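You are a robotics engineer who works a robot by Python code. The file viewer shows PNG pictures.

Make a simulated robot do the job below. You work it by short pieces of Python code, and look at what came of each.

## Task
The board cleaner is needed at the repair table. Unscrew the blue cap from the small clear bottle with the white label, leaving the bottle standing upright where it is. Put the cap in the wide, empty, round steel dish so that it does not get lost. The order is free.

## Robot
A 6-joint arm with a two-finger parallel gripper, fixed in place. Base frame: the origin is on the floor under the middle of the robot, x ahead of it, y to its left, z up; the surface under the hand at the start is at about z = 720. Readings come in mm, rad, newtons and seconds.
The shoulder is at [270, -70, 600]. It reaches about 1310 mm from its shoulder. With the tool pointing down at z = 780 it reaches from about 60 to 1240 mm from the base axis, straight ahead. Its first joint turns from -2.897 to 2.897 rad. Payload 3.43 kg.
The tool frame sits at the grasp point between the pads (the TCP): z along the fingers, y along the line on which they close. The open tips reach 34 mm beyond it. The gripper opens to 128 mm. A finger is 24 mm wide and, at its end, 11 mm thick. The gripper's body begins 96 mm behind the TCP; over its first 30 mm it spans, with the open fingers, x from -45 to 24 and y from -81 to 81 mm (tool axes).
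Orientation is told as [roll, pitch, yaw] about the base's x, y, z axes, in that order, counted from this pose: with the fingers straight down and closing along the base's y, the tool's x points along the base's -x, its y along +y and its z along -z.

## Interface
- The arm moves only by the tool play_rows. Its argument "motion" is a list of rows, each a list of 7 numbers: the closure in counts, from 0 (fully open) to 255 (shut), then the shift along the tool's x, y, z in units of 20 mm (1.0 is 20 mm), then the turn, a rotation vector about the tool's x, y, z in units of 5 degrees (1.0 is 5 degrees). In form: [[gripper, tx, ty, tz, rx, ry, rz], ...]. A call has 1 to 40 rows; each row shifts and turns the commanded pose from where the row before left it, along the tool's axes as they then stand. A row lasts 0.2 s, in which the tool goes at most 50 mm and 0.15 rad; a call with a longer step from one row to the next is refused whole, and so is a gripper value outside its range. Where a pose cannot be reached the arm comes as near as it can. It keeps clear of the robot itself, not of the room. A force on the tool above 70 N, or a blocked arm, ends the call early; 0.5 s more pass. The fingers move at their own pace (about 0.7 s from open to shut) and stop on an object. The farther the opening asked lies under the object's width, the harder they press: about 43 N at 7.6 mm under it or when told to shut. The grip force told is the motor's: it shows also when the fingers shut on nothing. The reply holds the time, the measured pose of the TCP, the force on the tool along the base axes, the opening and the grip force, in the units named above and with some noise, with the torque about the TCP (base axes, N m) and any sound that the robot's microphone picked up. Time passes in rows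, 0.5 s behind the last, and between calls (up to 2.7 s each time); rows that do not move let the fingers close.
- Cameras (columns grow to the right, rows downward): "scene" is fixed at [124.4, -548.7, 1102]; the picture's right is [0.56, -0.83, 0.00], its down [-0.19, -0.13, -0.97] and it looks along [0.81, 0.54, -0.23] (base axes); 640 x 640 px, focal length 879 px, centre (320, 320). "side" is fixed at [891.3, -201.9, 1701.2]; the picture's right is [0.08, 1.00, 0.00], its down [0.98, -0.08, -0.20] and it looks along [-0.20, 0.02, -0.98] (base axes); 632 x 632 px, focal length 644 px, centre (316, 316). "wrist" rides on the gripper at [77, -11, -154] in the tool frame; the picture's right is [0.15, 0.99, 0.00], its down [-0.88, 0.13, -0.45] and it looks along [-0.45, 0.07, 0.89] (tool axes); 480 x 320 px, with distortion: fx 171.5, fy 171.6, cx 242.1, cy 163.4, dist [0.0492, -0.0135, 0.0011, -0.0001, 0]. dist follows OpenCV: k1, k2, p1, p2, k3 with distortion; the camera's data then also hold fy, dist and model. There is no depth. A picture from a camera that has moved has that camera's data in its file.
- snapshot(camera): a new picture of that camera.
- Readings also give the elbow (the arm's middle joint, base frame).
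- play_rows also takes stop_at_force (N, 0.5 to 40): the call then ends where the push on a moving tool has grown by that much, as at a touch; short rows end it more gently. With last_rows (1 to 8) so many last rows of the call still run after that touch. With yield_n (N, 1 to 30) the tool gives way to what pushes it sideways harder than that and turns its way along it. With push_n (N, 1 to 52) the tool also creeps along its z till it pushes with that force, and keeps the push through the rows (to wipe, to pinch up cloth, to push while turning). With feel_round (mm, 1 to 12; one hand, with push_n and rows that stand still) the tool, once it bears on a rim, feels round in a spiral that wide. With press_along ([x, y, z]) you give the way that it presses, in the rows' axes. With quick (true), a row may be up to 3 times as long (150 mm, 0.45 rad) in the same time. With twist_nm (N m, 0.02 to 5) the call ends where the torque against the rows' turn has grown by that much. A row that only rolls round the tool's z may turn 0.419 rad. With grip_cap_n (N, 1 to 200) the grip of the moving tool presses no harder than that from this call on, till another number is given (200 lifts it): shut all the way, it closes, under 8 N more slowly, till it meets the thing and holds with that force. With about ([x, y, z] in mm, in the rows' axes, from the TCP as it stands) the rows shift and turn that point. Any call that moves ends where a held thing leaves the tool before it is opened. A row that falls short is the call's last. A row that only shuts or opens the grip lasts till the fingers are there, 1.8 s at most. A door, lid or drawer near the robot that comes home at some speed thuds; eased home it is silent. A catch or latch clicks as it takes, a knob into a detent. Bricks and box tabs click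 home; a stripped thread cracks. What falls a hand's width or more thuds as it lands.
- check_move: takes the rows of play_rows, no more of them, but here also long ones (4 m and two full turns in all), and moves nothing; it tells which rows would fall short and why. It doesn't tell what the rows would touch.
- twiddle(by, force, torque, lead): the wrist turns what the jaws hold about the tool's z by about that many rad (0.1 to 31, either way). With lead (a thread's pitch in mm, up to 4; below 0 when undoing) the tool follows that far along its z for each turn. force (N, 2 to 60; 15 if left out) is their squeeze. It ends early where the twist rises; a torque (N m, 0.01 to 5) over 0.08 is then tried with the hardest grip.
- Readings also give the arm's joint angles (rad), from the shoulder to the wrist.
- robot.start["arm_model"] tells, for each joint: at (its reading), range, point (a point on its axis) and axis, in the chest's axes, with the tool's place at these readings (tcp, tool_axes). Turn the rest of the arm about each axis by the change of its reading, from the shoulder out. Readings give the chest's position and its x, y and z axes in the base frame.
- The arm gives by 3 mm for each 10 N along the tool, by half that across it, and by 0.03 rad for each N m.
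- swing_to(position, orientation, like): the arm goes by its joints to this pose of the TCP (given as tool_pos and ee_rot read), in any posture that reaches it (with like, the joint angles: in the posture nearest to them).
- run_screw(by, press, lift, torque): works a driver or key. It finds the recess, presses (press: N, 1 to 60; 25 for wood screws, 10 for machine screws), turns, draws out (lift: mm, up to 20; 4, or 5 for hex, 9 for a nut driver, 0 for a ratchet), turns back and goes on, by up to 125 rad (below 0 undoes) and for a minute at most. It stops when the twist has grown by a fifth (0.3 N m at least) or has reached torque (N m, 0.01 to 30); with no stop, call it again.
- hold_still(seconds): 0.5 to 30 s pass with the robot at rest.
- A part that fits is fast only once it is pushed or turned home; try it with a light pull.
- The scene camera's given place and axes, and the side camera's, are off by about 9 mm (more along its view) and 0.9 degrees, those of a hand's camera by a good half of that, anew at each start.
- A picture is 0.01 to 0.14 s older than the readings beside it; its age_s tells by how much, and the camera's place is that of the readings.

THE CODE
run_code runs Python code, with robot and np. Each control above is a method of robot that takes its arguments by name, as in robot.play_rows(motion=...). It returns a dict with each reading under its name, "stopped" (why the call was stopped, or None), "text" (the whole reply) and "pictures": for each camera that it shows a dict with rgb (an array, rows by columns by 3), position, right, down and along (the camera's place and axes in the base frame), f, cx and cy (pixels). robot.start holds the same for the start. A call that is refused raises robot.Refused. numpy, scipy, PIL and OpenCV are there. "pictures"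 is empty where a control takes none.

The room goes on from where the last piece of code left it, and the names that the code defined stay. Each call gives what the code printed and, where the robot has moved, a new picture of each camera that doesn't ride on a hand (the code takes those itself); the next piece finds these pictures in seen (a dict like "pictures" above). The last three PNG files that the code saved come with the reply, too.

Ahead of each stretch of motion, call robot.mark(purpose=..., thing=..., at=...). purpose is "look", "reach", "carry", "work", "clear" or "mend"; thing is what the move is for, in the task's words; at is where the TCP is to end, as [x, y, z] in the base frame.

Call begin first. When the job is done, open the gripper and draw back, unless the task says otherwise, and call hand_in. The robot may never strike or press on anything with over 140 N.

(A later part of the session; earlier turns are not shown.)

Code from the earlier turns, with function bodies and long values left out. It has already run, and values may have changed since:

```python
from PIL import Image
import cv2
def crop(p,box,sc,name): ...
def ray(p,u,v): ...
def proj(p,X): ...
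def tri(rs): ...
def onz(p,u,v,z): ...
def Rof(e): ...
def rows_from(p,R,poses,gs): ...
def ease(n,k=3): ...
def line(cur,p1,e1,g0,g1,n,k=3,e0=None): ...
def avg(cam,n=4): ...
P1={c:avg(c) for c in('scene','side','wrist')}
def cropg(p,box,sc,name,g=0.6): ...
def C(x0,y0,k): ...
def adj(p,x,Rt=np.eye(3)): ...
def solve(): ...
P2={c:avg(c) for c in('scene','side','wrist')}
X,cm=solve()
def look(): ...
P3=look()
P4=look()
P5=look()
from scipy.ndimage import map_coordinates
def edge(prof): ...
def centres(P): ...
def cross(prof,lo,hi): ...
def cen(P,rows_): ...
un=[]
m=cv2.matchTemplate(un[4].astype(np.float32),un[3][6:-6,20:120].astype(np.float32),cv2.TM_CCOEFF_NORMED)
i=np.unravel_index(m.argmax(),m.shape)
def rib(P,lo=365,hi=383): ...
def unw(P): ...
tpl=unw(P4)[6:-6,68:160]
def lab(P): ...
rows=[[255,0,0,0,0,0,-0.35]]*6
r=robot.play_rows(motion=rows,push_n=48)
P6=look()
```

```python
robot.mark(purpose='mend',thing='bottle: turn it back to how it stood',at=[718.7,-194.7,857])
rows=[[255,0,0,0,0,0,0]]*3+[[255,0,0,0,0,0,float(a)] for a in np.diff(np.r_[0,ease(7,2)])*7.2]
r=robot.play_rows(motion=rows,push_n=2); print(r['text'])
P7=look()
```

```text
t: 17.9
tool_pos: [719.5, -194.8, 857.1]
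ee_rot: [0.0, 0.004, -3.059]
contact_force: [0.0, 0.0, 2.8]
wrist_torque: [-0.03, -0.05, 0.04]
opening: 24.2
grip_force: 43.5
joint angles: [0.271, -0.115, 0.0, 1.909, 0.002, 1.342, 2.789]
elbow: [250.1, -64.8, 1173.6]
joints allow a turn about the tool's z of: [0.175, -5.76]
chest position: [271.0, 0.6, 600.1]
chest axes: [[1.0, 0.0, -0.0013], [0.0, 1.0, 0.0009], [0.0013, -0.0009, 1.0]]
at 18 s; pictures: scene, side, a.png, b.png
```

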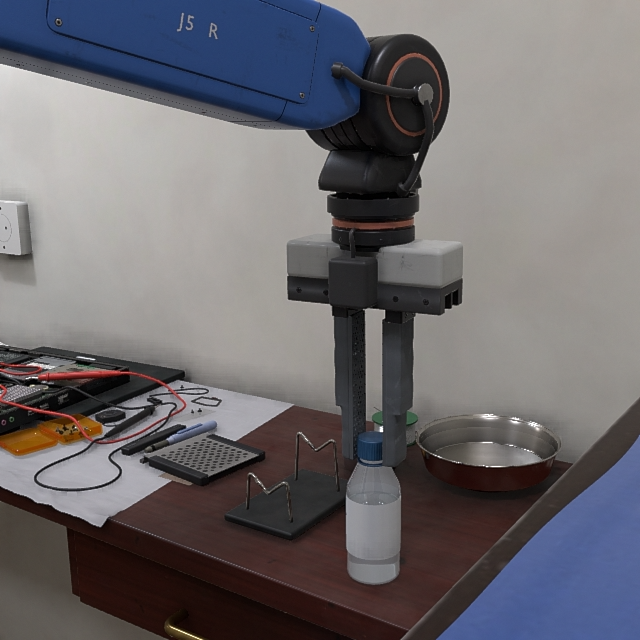

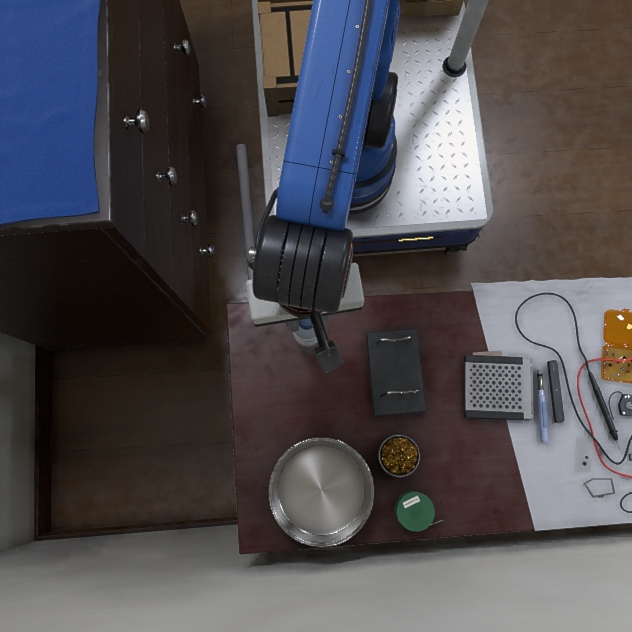

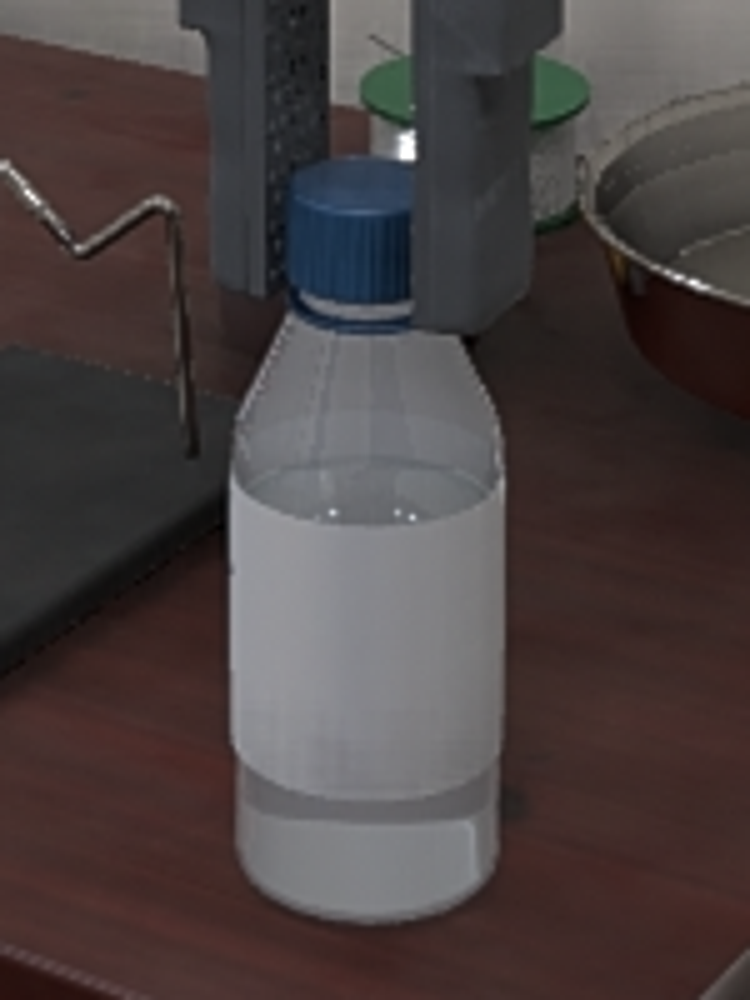

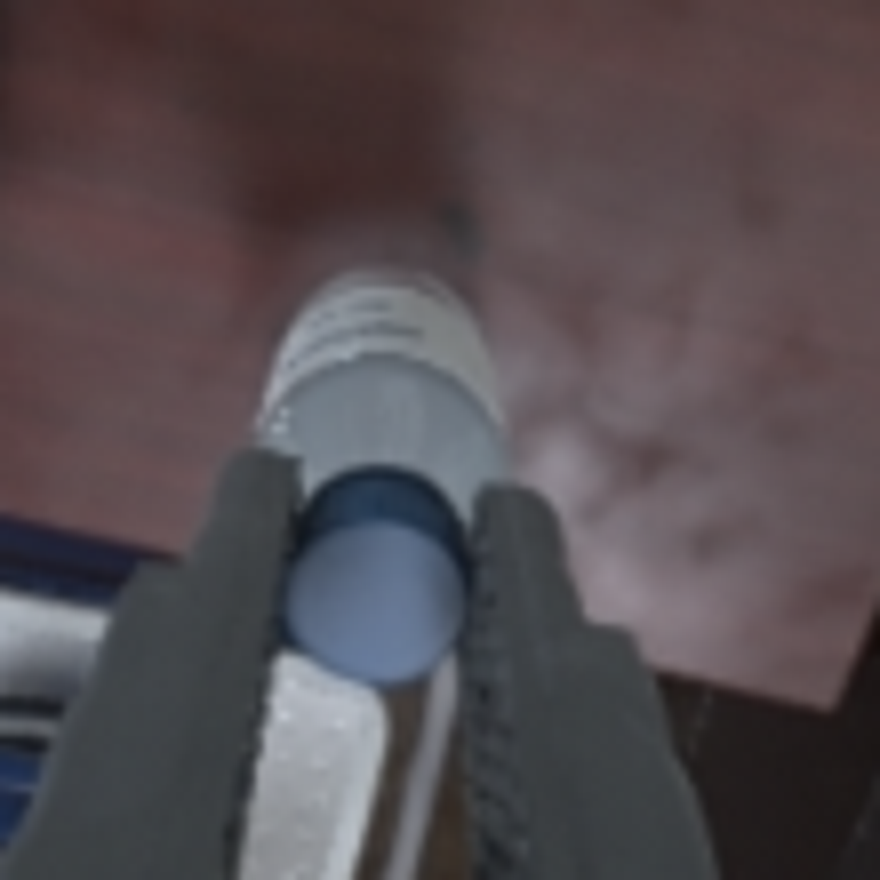

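```python
robot.mark(purpose='reach',thing='top of the blue cap',at=[719.3,-194.7,878])
rows=[[187,0,0,0,0,0,0]]+[[187,0,0,-float(a),0,0,0] for a in np.diff(np.r_[0,ease(4,1)])*21/20]+[[187,0,0,0,0,0,0],[218,0,0,0,0,0,0]]
r=robot.play_rows(motion=rows); print(r['text'])
P8=look()
def wcam(P,r): return adj(P['wrist'],X[12:18],Rof(r['ee_rot']))
```

```text
t: 20.2
tool_pos: [718.8, -196.4, 875.9]
ee_rot: [-0.002, 0.002, -3.059]
contact_force: [-0.1, -0.2, -0.8]
mean force: [-0.01, -0.06, 0.03]
wrist_torque: [-0.01, 0.0, 0.05]
opening: 18.1
grip_force: 0.0
joint angles: [0.274, -0.119, 0.0, 1.871, 0.002, 1.386, 2.786]
elbow: [245.1, -64.2, 1172.2]
joints allow a turn about the tool's z of: [0.175, -5.76]
chest position: [271.0, 0.6, 600.1]
chest axes: [[1.0, 0.0, -0.0014], [0.0, 1.0, 0.0009], [0.0014, -0.0009, 1.0]]
at 20 s; pictures: scene, side, a.png, b.png
```

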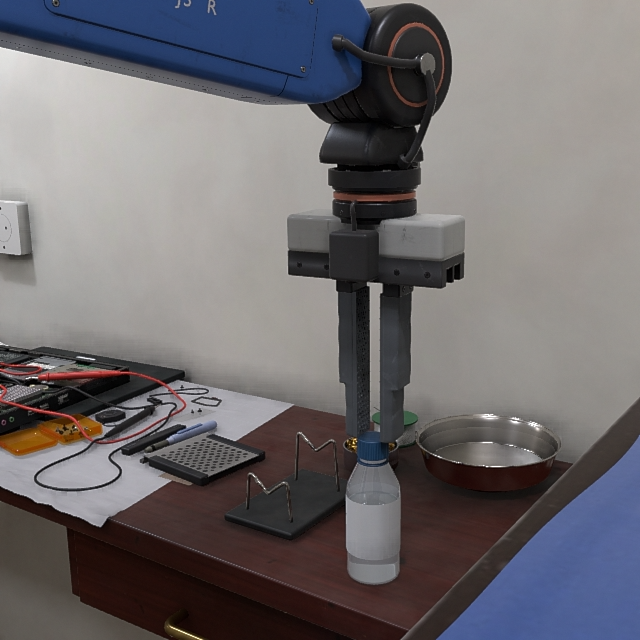

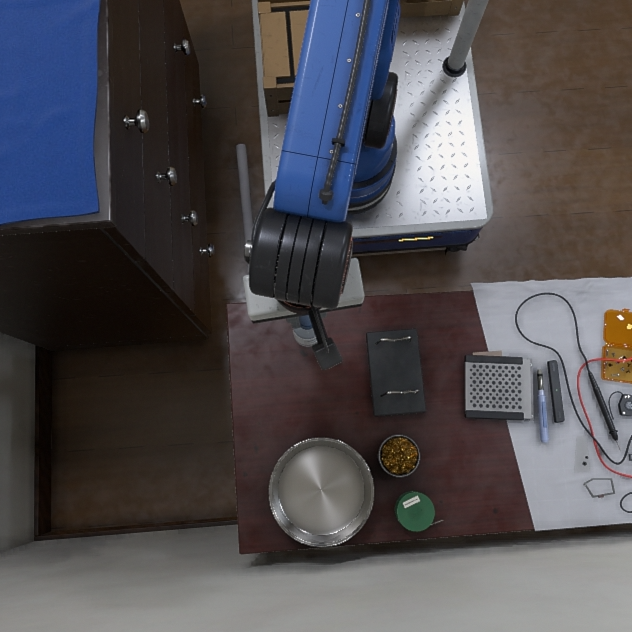

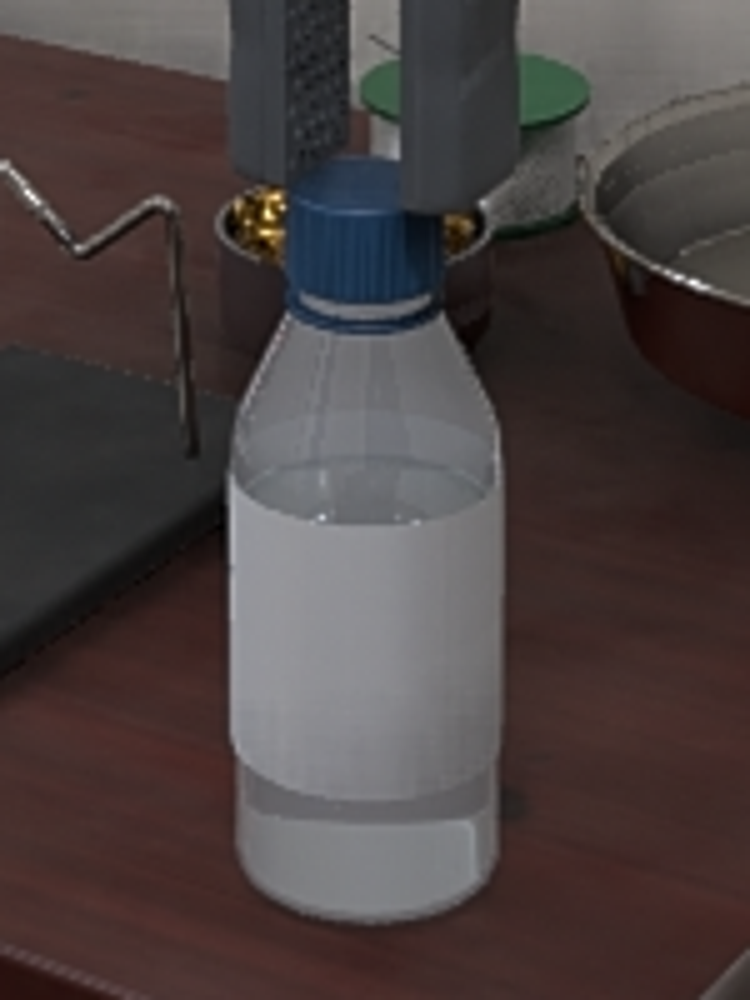

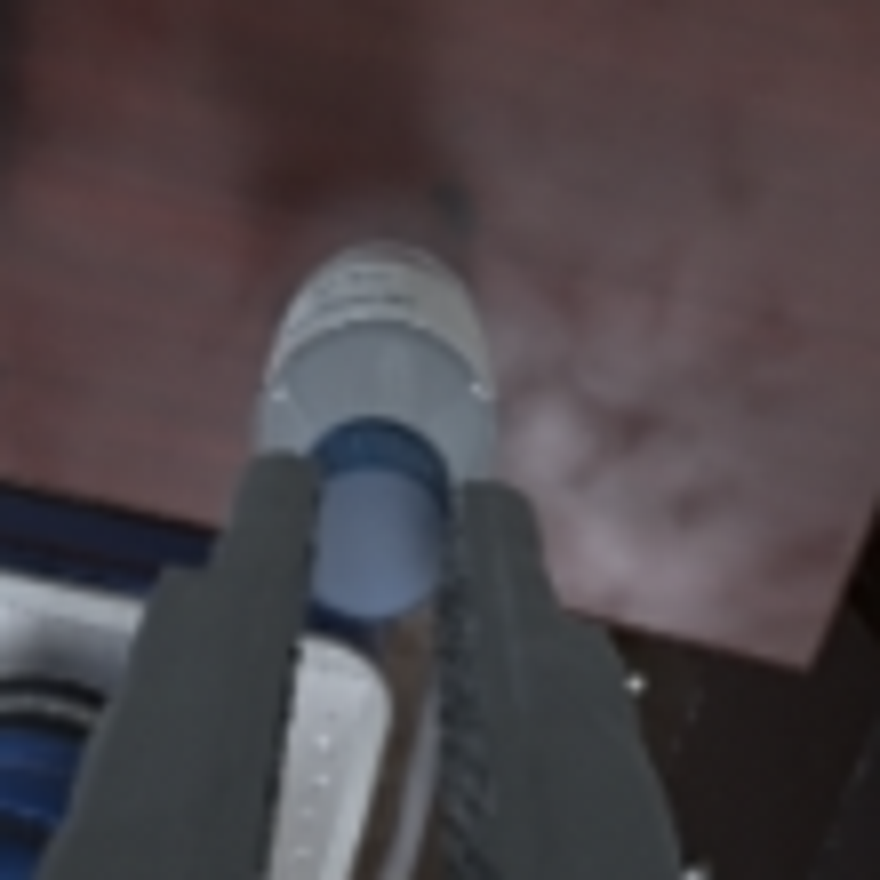

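```python
tgt=[719.2,-194.7,874.8]
robot.mark(purpose='work',thing='blue cap: press the bottle down through it',at=[719.2,-194.7,873.5])
r=robot.play_rows(motion=line(r,tgt,r['ee_rot'],218,218,1,k=0)); print(r['tool_pos'],r['contact_force'])
if np.hypot(r['tool_pos'][0]-tgt[0],r['tool_pos'][1]-tgt[1])<1.5:
    r=robot.play_rows(motion=[[218,0,0,0,0,0,0]]*7,push_n=52); print(r['text'])
P9=look()
```

```text
[718.7, -192.6, 875.9] [0.2, 0.3, 1.3]
at 21 s; pictures: scene, side, a.png, b.png
```

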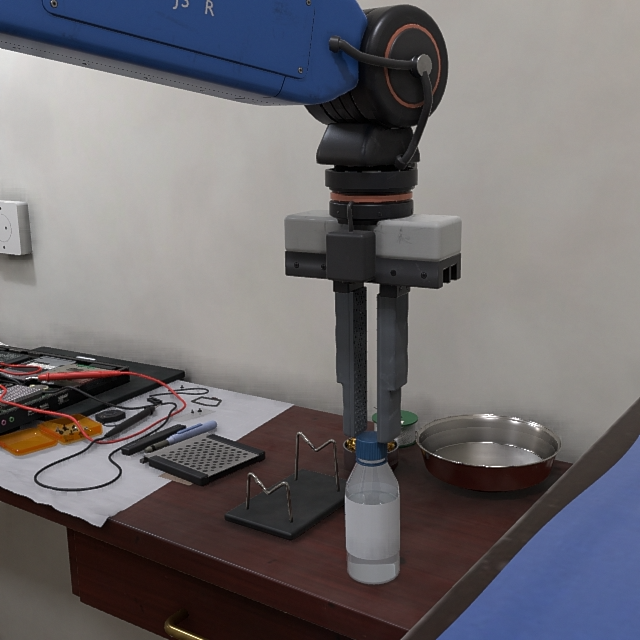

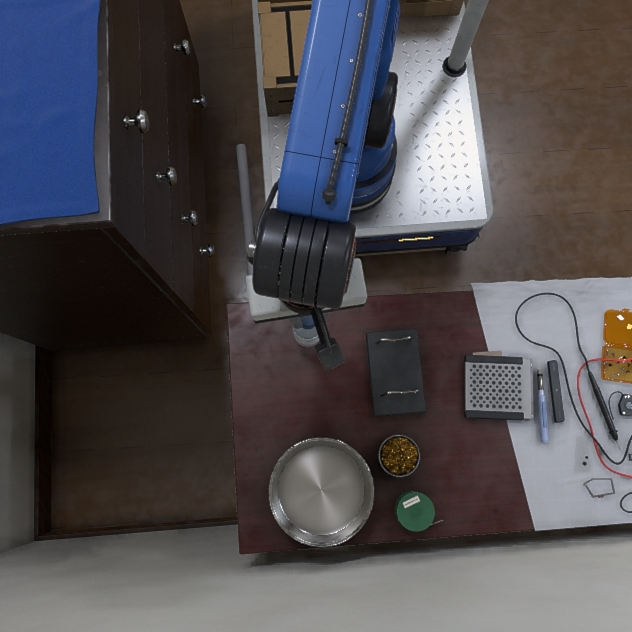

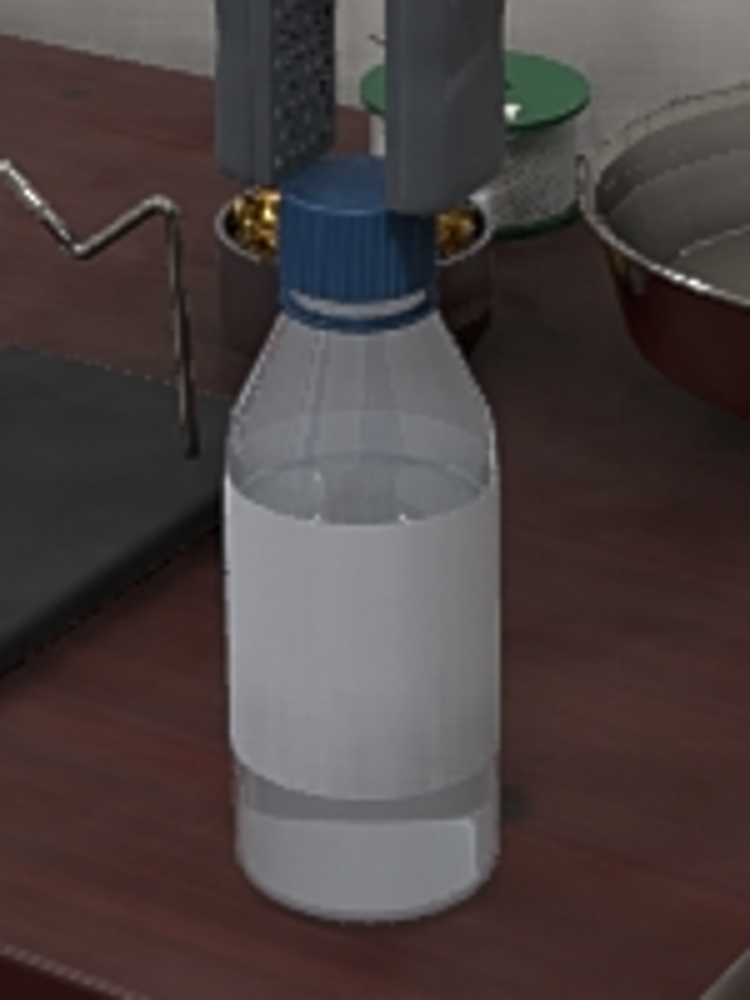

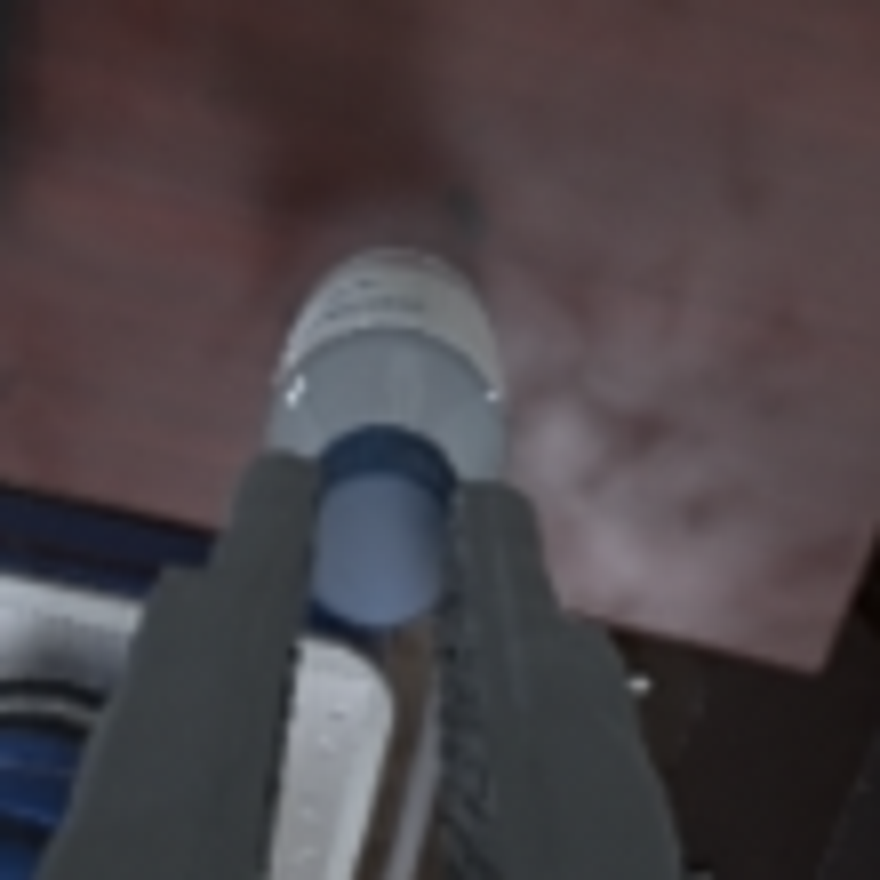

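```python
d=Rof(r['ee_rot']).T@np.array([0.2,-1.3,0])/20
r=robot.play_rows(motion=[[218,*map(float,d),0,0,0]]+[[218,0,0,0,0,0,0]]*7,push_n=50); print(r['text'])
P9=look()
```

```text
t: 22.6
tool_pos: [719.2, -194.2, 875.1]
ee_rot: [0.001, 0.01, -3.059]
contact_force: [1.1, -0.4, 49.7]
mean force: [0.31, -0.12, 42.45]
wrist_torque: [0.02, 0.08, 0.0]
opening: 18.5
grip_force: 0.5
joint angles: [0.271, -0.12, 0.0, 1.878, 0.002, 1.374, 2.789]
elbow: [245.1, -64.2, 1172.2]
joints allow a turn about the tool's z of: [0.175, -5.76]
chest position: [270.4, -0.8, 597.9]
chest axes: [[1.0, 0.0, 0.0], [0.0, 1.0, 0.0003], [0.0, -0.0003, 1.0]]
at 23 s; pictures: scene, side, a.png, b.png
```

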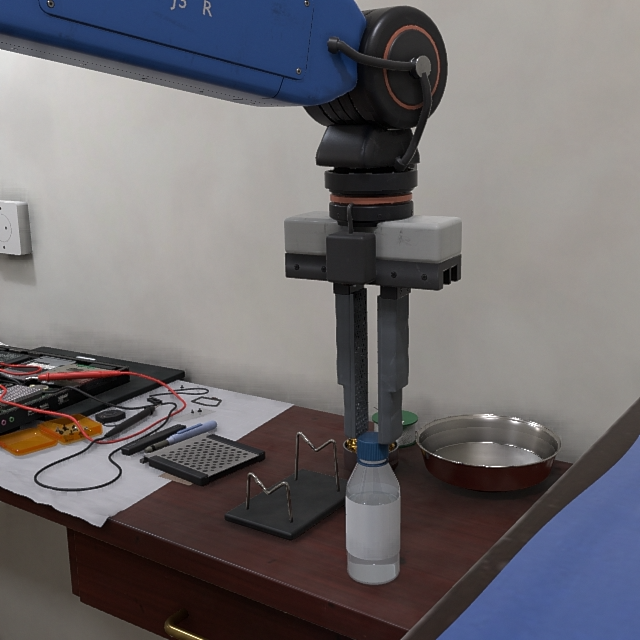

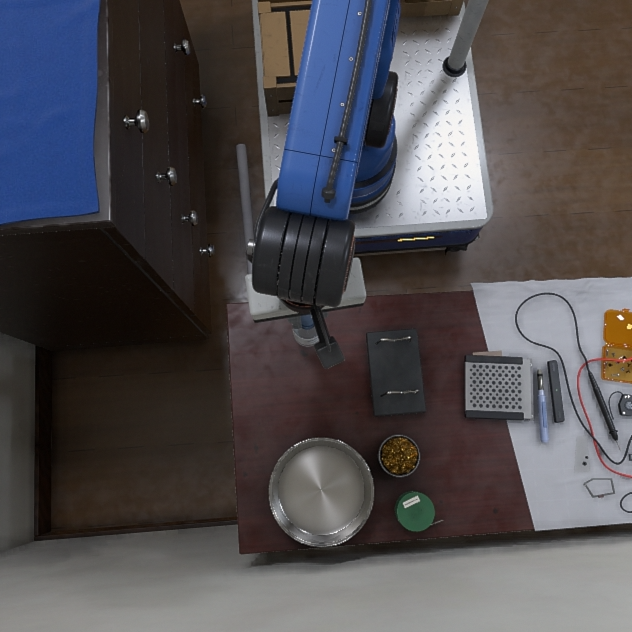

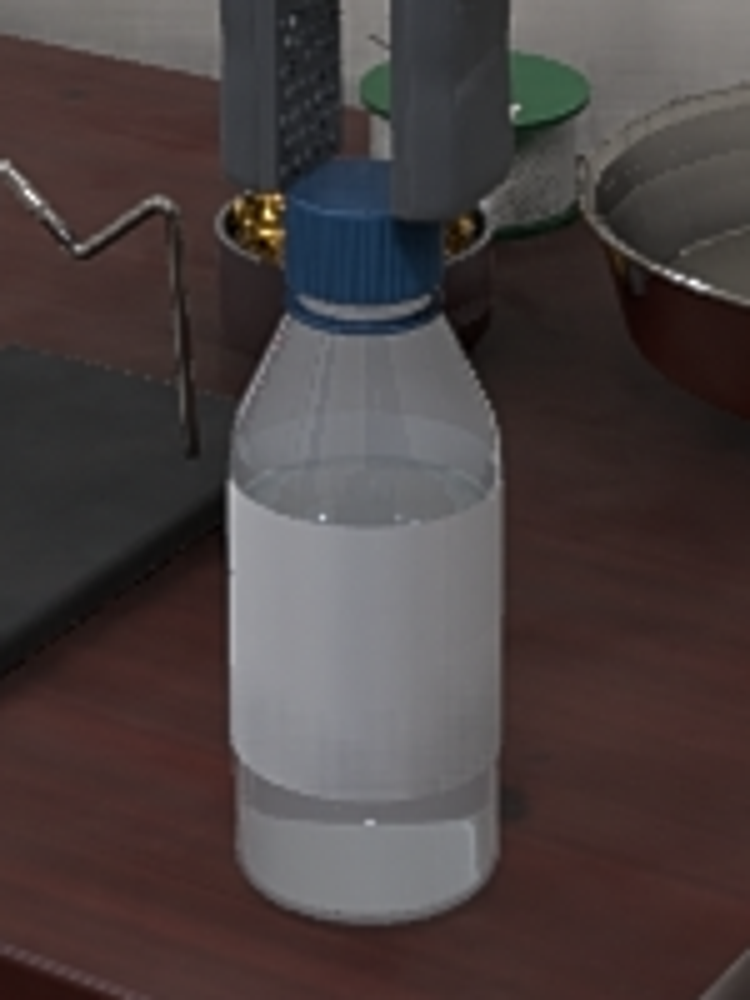

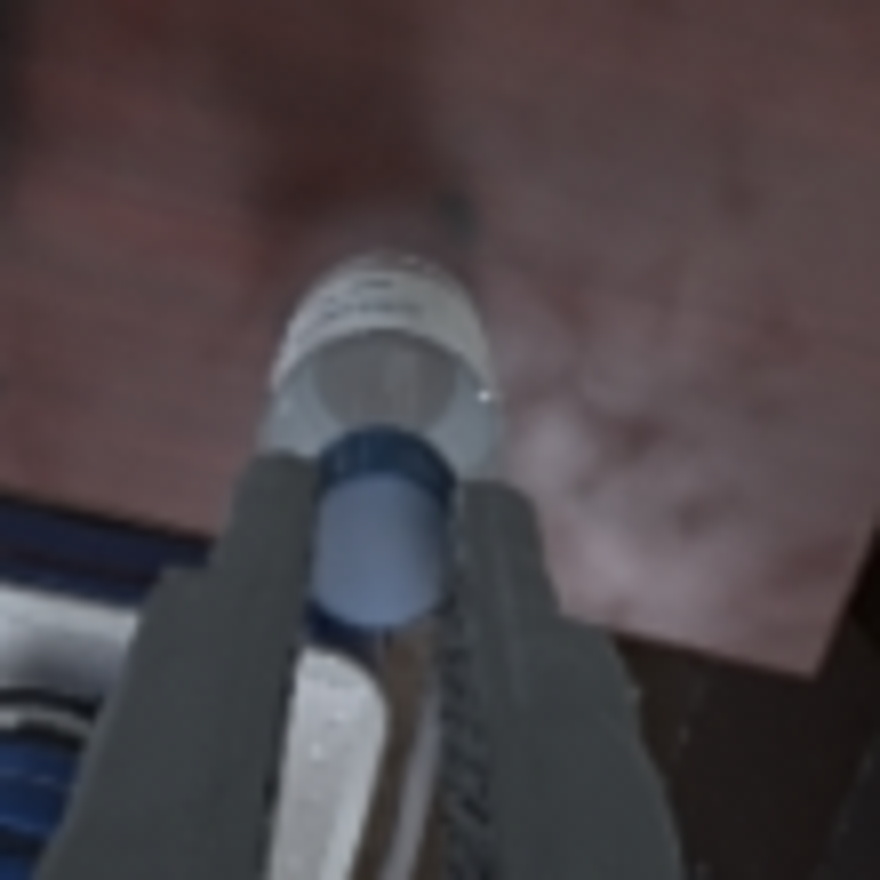

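```python
robot.mark(purpose='work',thing='blue cap: loosen it',at=[719.2,-194.4,875])
r=robot.play_rows(motion=[[218,0,0,0.09,0,0,0]]*2); print(r['text'])
f=r['contact_force'][2]
if r['stopped'] is None and 56<f<67:
    dz=float(np.clip((64.5-f)*0.3,0,2))/20
    r=robot.play_rows(motion=[[218,0,0,dz,0,0,0]]+[[218,0,0,0,0,0,-a] for a in(.4,.6,.7,.7,.7,.5)]); print(r['text'])
P10=look()
```

```text
t: 23.3
tool_pos: [719.0, -194.1, 875.1]
ee_rot: [0.002, 0.01, -3.059]
contact_force: [1.3, -0.1, 57.3]
wrist_torque: [0.01, 0.06, -0.03]
opening: 18.5
grip_force: 0.2
joint angles: [0.271, -0.12, 0.0, 1.88, 0.0, 1.372, 2.789]
elbow: [244.7, -66.5, 1175.5]
joints allow a turn about the tool's z of: [0.175, -5.76]
chest position: [270.3, -0.7, 598.0]
chest axes: [[1.0, 0.0, 0.0002], [0.0, 1.0, 0.0002], [-0.0002, -0.0002, 1.0]]
t: 25.3
tool_pos: [719.3, -194.1, 875.2]
ee_rot: [0.003, 0.011, -2.751]
contact_force: [-0.5, 0.3, 62.3]
wrist_torque: [0.04, 0.13, -0.21]
opening: 18.5
grip_force: 0.6
joint angles: [0.272, -0.12, 0.0, 1.878, 0.003, 1.374, 2.48]
elbow: [247.6, -64.8, 1175.8]
joints allow a turn about the tool's z of: [0.524, -5.411]
chest position: [270.1, -0.7, 598.1]
chest axes: [[1.0, 0.0, 0.0004], [0.0, 1.0, 0.0001], [-0.0004, -0.0001, 1.0]]
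at 25 s; pictures: scene, side, a.png, b.png
```

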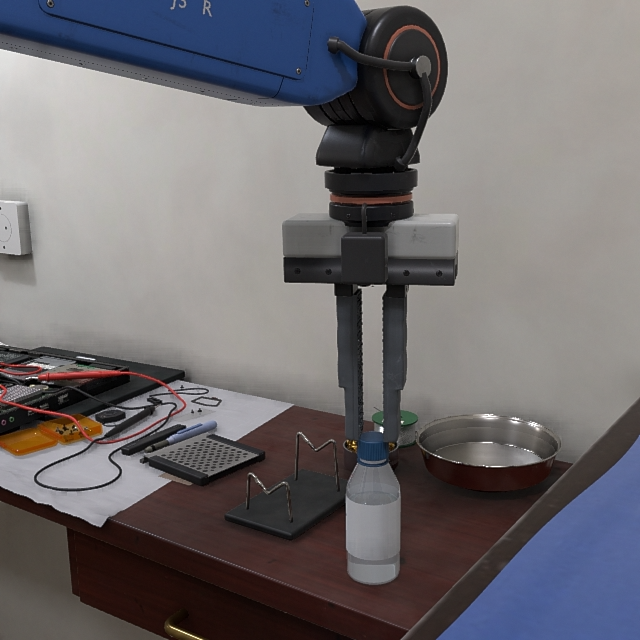

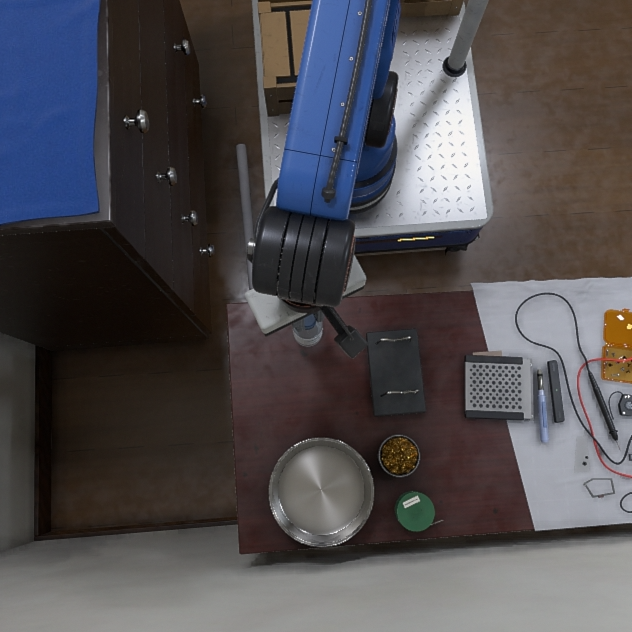

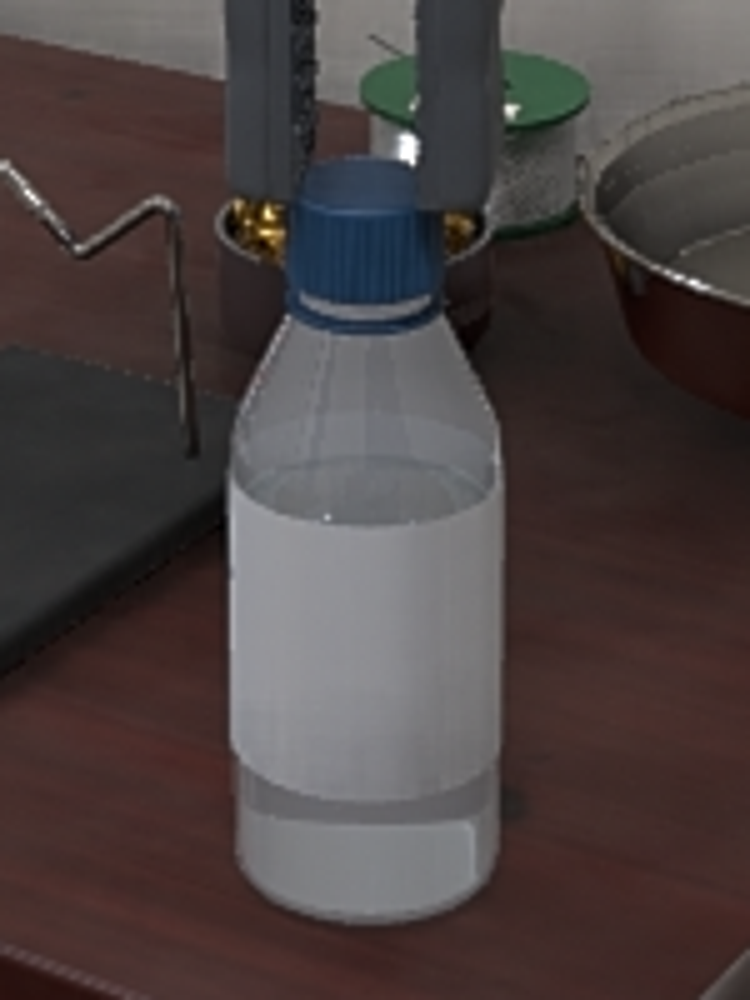

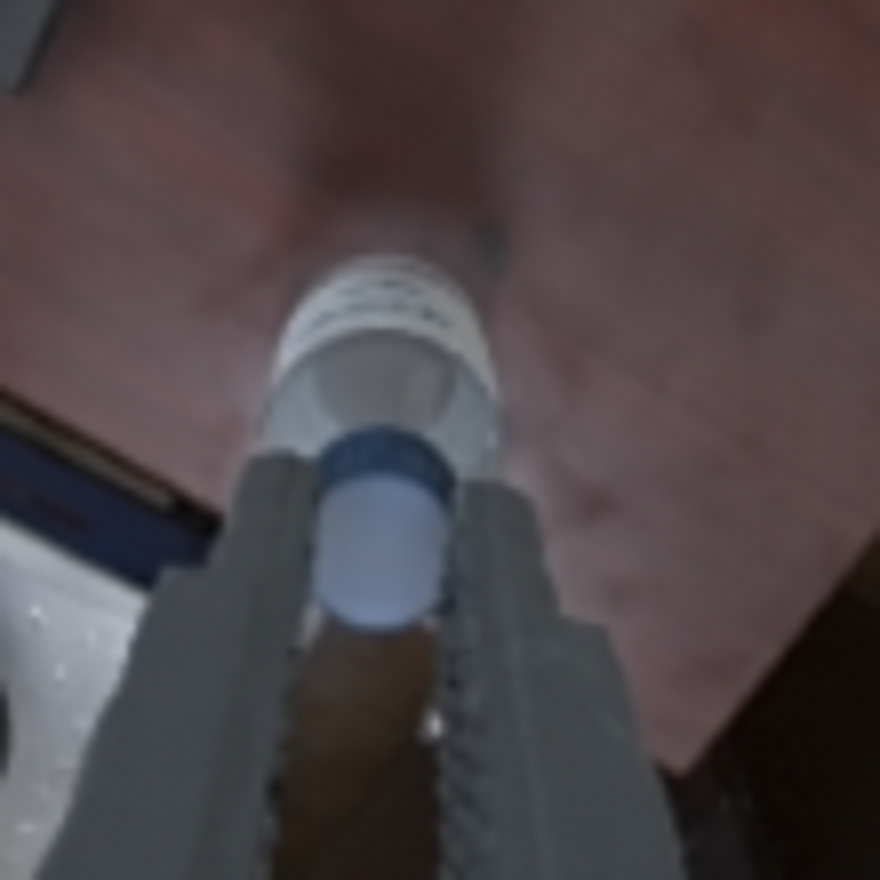

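```python
print([rib(P,365,378) for P in (P2,P7,P8,P9,P10)])
ims=[]
for P in (P9,P10):
    a=np.clip(P['scene']['rgb'][428:472,350:396]*2.2,0,255).astype(np.uint8)
    ims.append(cv2.resize(a,None,fx=12,fy=12,interpolation=cv2.INTER_CUBIC))
    print(P['scene']['rgb'][447:457,358:390,2].mean(0).round().astype(int))
    print(P['scene']['rgb'][457:468,370:377,0].mean(1).round().astype(int))
Image.fromarray(np.hstack(ims)).save('a.png')
```

```text
[np.float64(2.73), np.float64(-0.87), np.float64(-1.83), np.float64(-1.8), np.float64(-1.57)]
[71 78 77 74 76 74 79 76 74 79 74 79 75 72 81 72 80 72 65 76 63 64 54 52 48 44 43 40 42 41 45 35]
[ 26  26  26  32  84 105 105  37  43  39 100]
[73 74 74 73 76 74 77 80 75 80 73 80 75 72 78 69 75 75 68 75 67 76 67 66 72 64 65 55 50 46 41 33]
[ 26  26  27  34  95 106 106  36  42  39 101]
at 25 s; pictures: a.png
```

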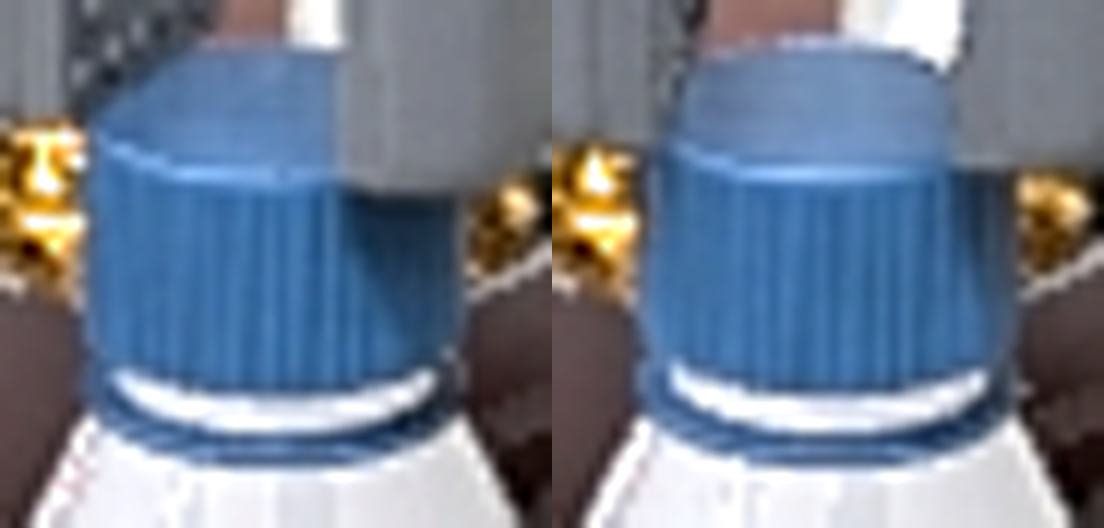

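```python
robot.mark(purpose='work',thing='blue cap: unscrew it',at=[719.2,-194.4,875.6])
rows=[[218,0,0,0,0,0,-float(a)] for a in np.diff(np.r_[0,ease(11,2)])*14]
r=robot.play_rows(motion=rows,push_n=48); print(r['text'])
P11=look()
for P in (P9,P10,P11): print(P['scene']['rgb'][455:468,370:377,0].mean(1).round().astype(int),rib(P,365,378))
```

```text
t: 27.9
tool_pos: [718.7, -192.8, 876.0]
ee_rot: [0.002, -0.008, -1.53]
contact_force: [-2.1, 2.4, 49.0]
wrist_torque: [0.11, 0.23, -0.09]
opening: 18.5
grip_force: 0.2
joint angles: [0.265, -0.119, 0.0, 1.874, -0.005, 1.382, 1.265]
elbow: [248.5, -64.7, 1173.7]
joints allow a turn about the tool's z of: [1.745, -4.189]
chest position: [270.3, -0.7, 597.9]
chest axes: [[1.0, 0.0, 0.0001], [0.0, 1.0, 0.0002], [-0.0001, -0.0002, 1.0]]
[ 26  25  26  26  26  32  84 105 105  37  43  39 100] -1.8
[ 26  26  26  26  27  34  95 106 106  36  42  39 101] -1.57
[ 19  20  21  19  33 108 104 108  93  24  53  43 114] -1.4
at 28 s; pictures: scene, side, a.png, b.png
```

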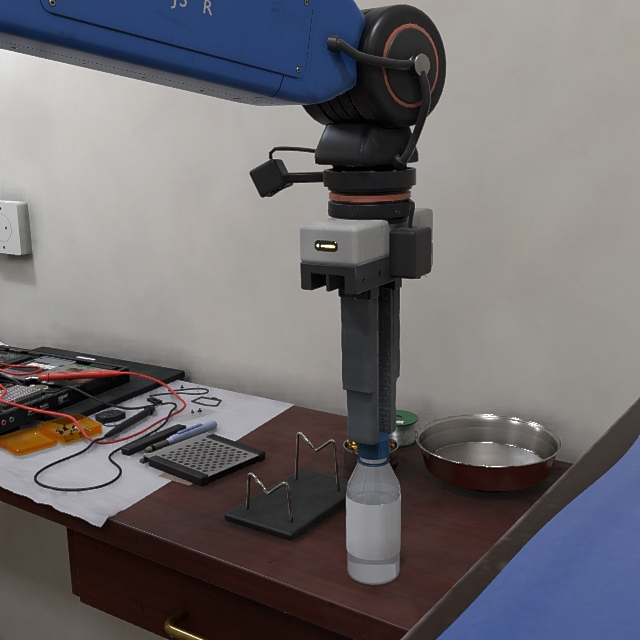

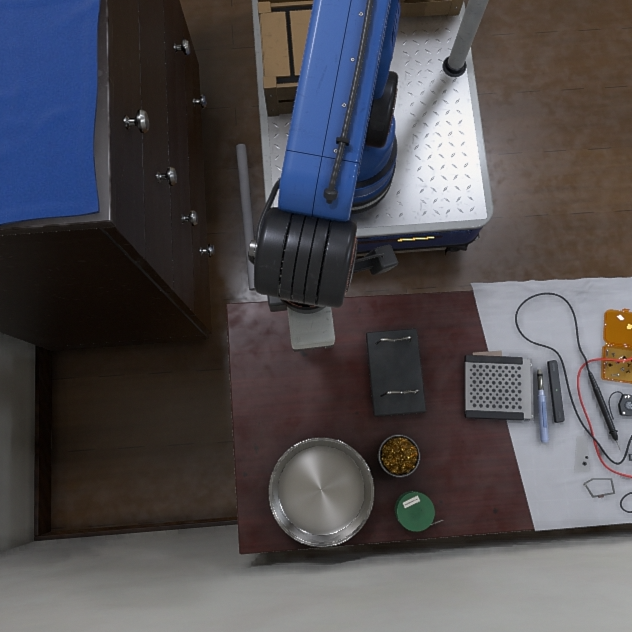

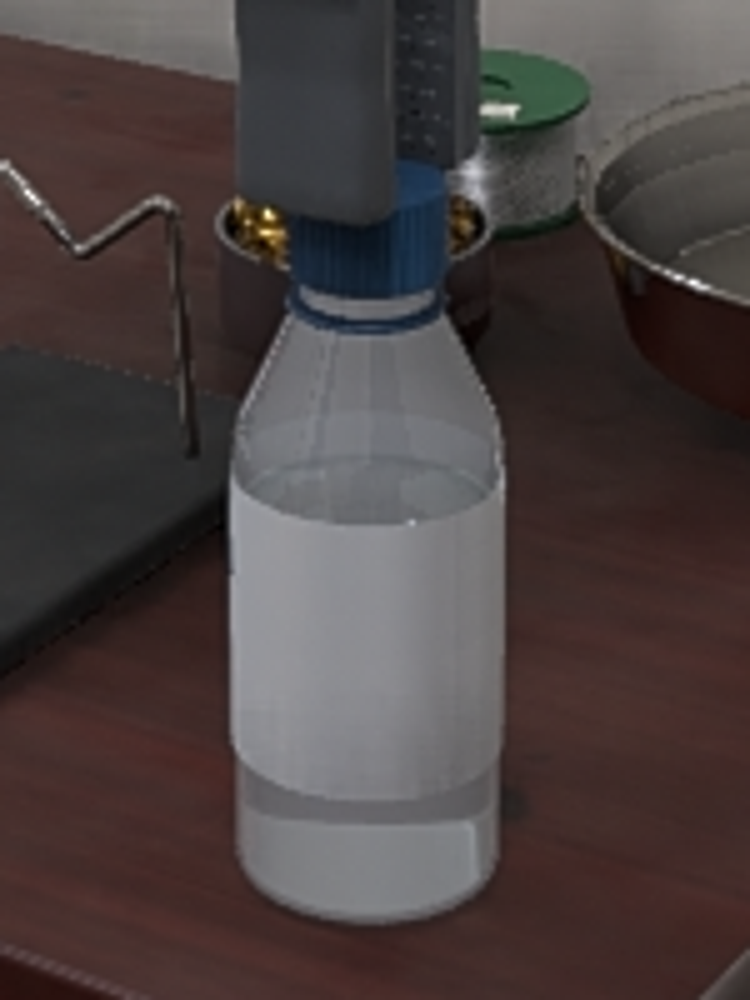

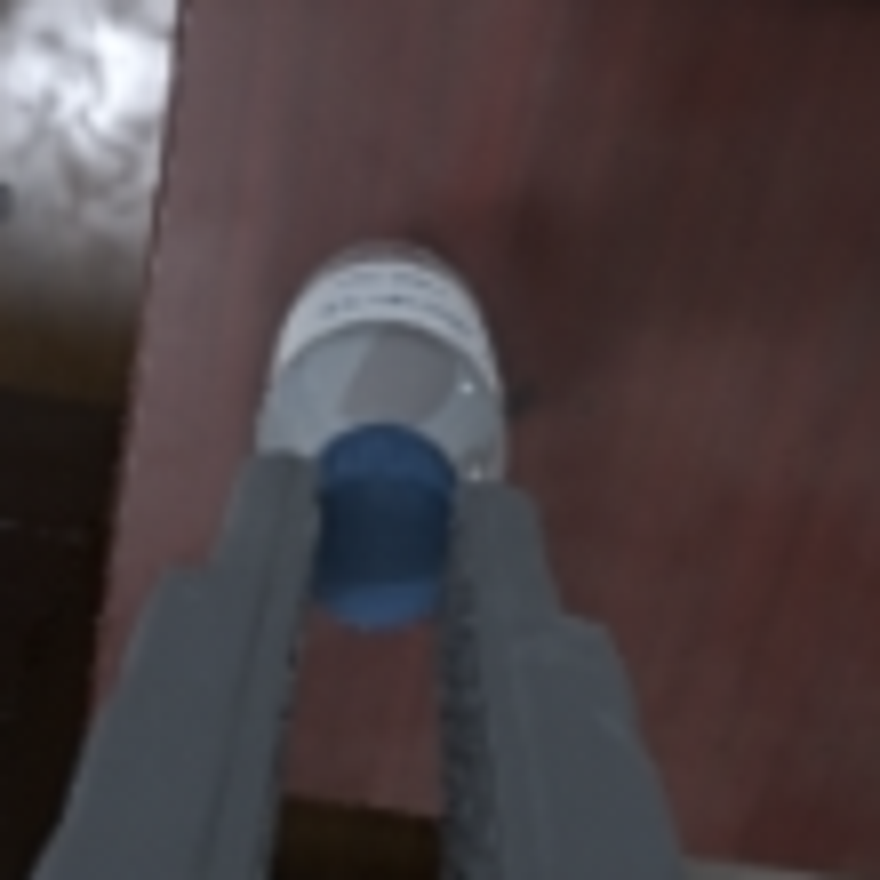

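```python
robot.mark(purpose='reach',thing='blue cap: grip its sides',at=[719.2,-194.3,863])
rows=[[218,0,0,-a,0,0,0] for a in(.2,.3,.3,.25,.15,.1)]+[[165,0,0,0,0,0,float(a)] for a in np.diff(np.r_[0,ease(6,2)])*17.6]
r=robot.play_rows(motion=rows); print(r['text'])
P12=look()
```

```text
t: 30.7
tool_pos: [719.5, -194.6, 881.6]
ee_rot: [0.0, -0.003, -3.056]
contact_force: [0.0, 1.4, 1.5]
wrist_torque: [-0.03, 0.04, 0.0]
opening: 45.2
grip_force: 0.1
joint angles: [0.271, -0.119, 0.0, 1.859, -0.002, 1.401, 2.789]
elbow: [248.5, -64.7, 1173.7]
joints allow a turn about the tool's z of: [0.175, -5.76]
chest position: [270.8, -0.1, 598.7]
chest axes: [[1.0, 0.0, -0.0014], [0.0, 1.0, 0.0009], [0.0014, -0.0009, 1.0]]
at 31 s; pictures: scene, side, a.png, b.png
```

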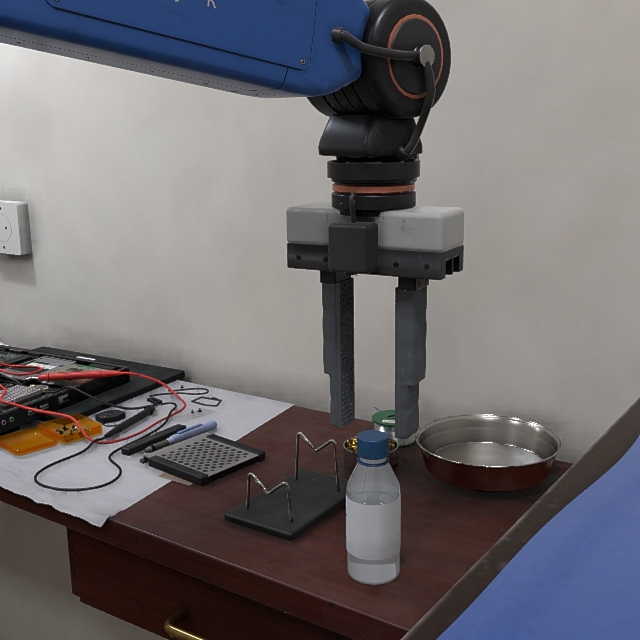

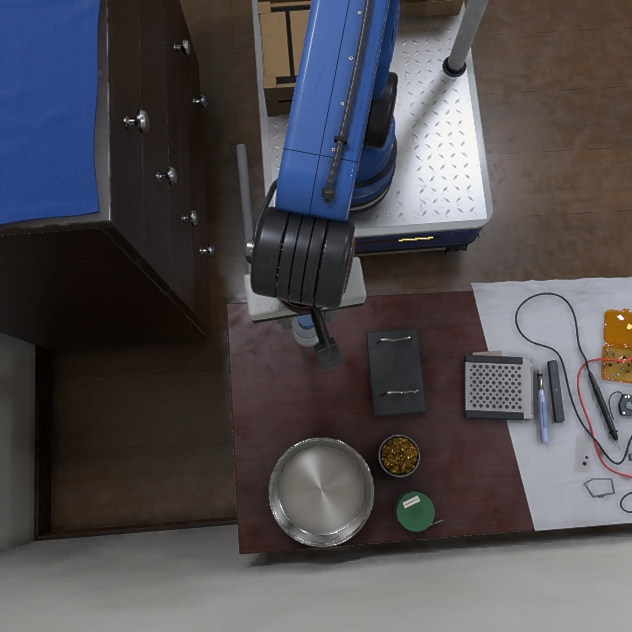

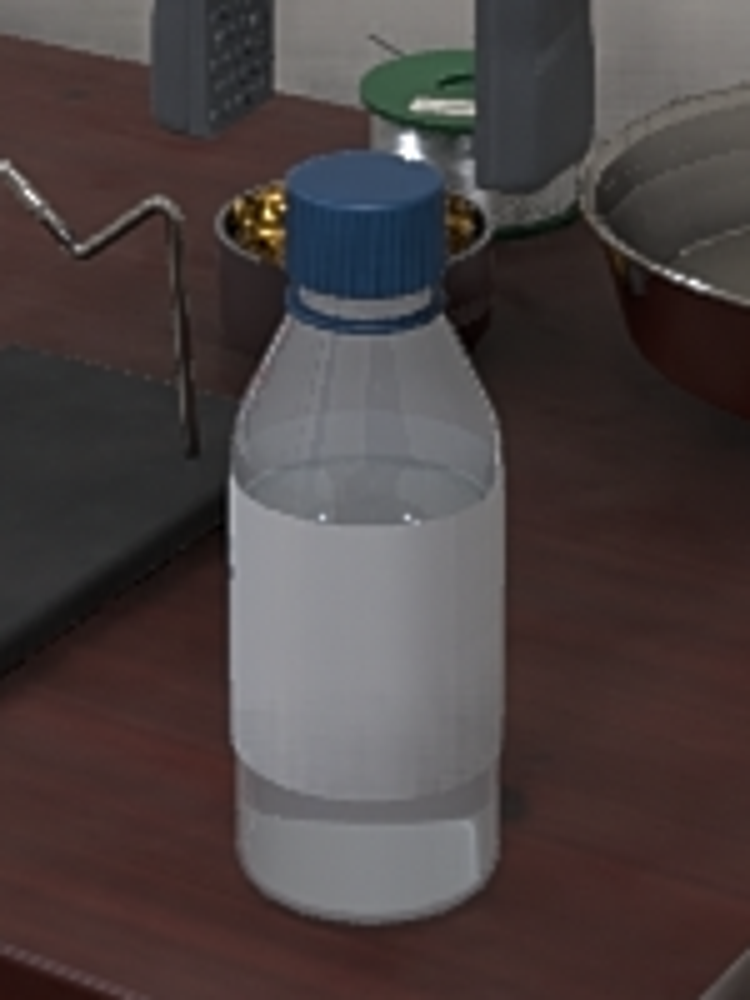

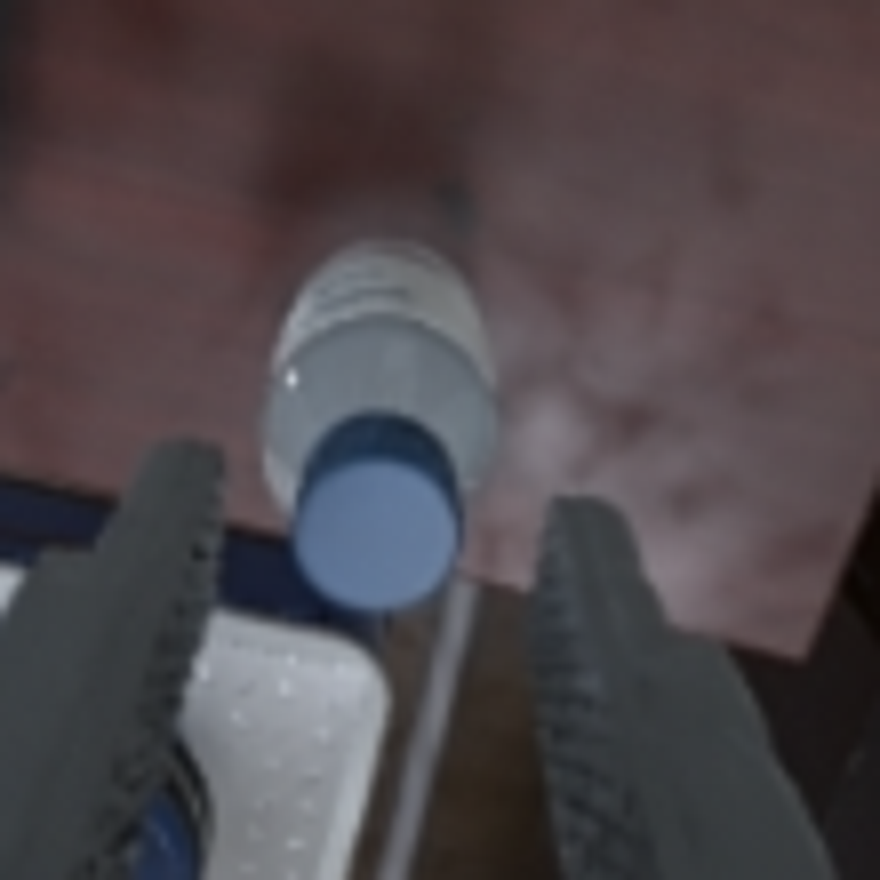

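```python
rows=line(r,[719.3,-194.1,863],r['ee_rot'],165,186,4,k=1)+[[255,0,0,0,0,0,0]]
r=robot.play_rows(motion=rows); print(r['text'])
if 23<r['opening']<26 and 860<r['tool_pos'][2]<866:
    robot.mark(purpose='work',thing='blue cap: unscrew it',at=[719.2,-194.3,865])
    rows=[[255,0,0,0,0,0,0]]*3+[[255,0,0,0,0,0,-float(a)] for a in np.diff(np.r_[0,ease(14,2)])*36]
    r=robot.play_rows(motion=rows,push_n=22); print(r['text'])
P13=look()
```

```text
t: 32.5
tool_pos: [720.0, -193.6, 863.6]
ee_rot: [0.004, -0.002, -3.057]
contact_force: [-0.6, 0.3, -1.0]
wrist_torque: [0.06, 0.01, -0.02]
opening: 24.3
grip_force: 43.5
joint angles: [0.264, -0.115, 0.0, 1.894, -0.007, 1.36, 2.794]
elbow: [250.8, -62.7, 1174.6]
joints allow a turn about the tool's z of: [0.175, -5.76]
chest position: [270.8, -0.2, 598.7]
chest axes: [[1.0, 0.0, -0.0014], [0.0, 1.0, 0.0009], [0.0014, -0.0009, 1.0]]
t: 36.3
tool_pos: [718.9, -194.5, 865.3]
ee_rot: [-0.007, 0.005, 0.079]
contact_force: [-3.9, -1.3, 23.5]
wrist_torque: [-0.13, 0.28, -0.05]
opening: 24.3
grip_force: 42.7
joint angles: [0.264, -0.113, 0.0, 1.89, -0.009, 1.367, -0.342]
elbow: [252.5, -66.6, 1174.5]
joints allow a turn about the tool's z of: [3.316, -2.618]
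chest position: [270.3, -0.1, 599.0]
chest axes: [[1.0, 0.0, -0.0006], [0.0, 1.0, 0.0007], [0.0006, -0.0007, 1.0]]
at 36 s; pictures: scene, side, a.png, b.png
```

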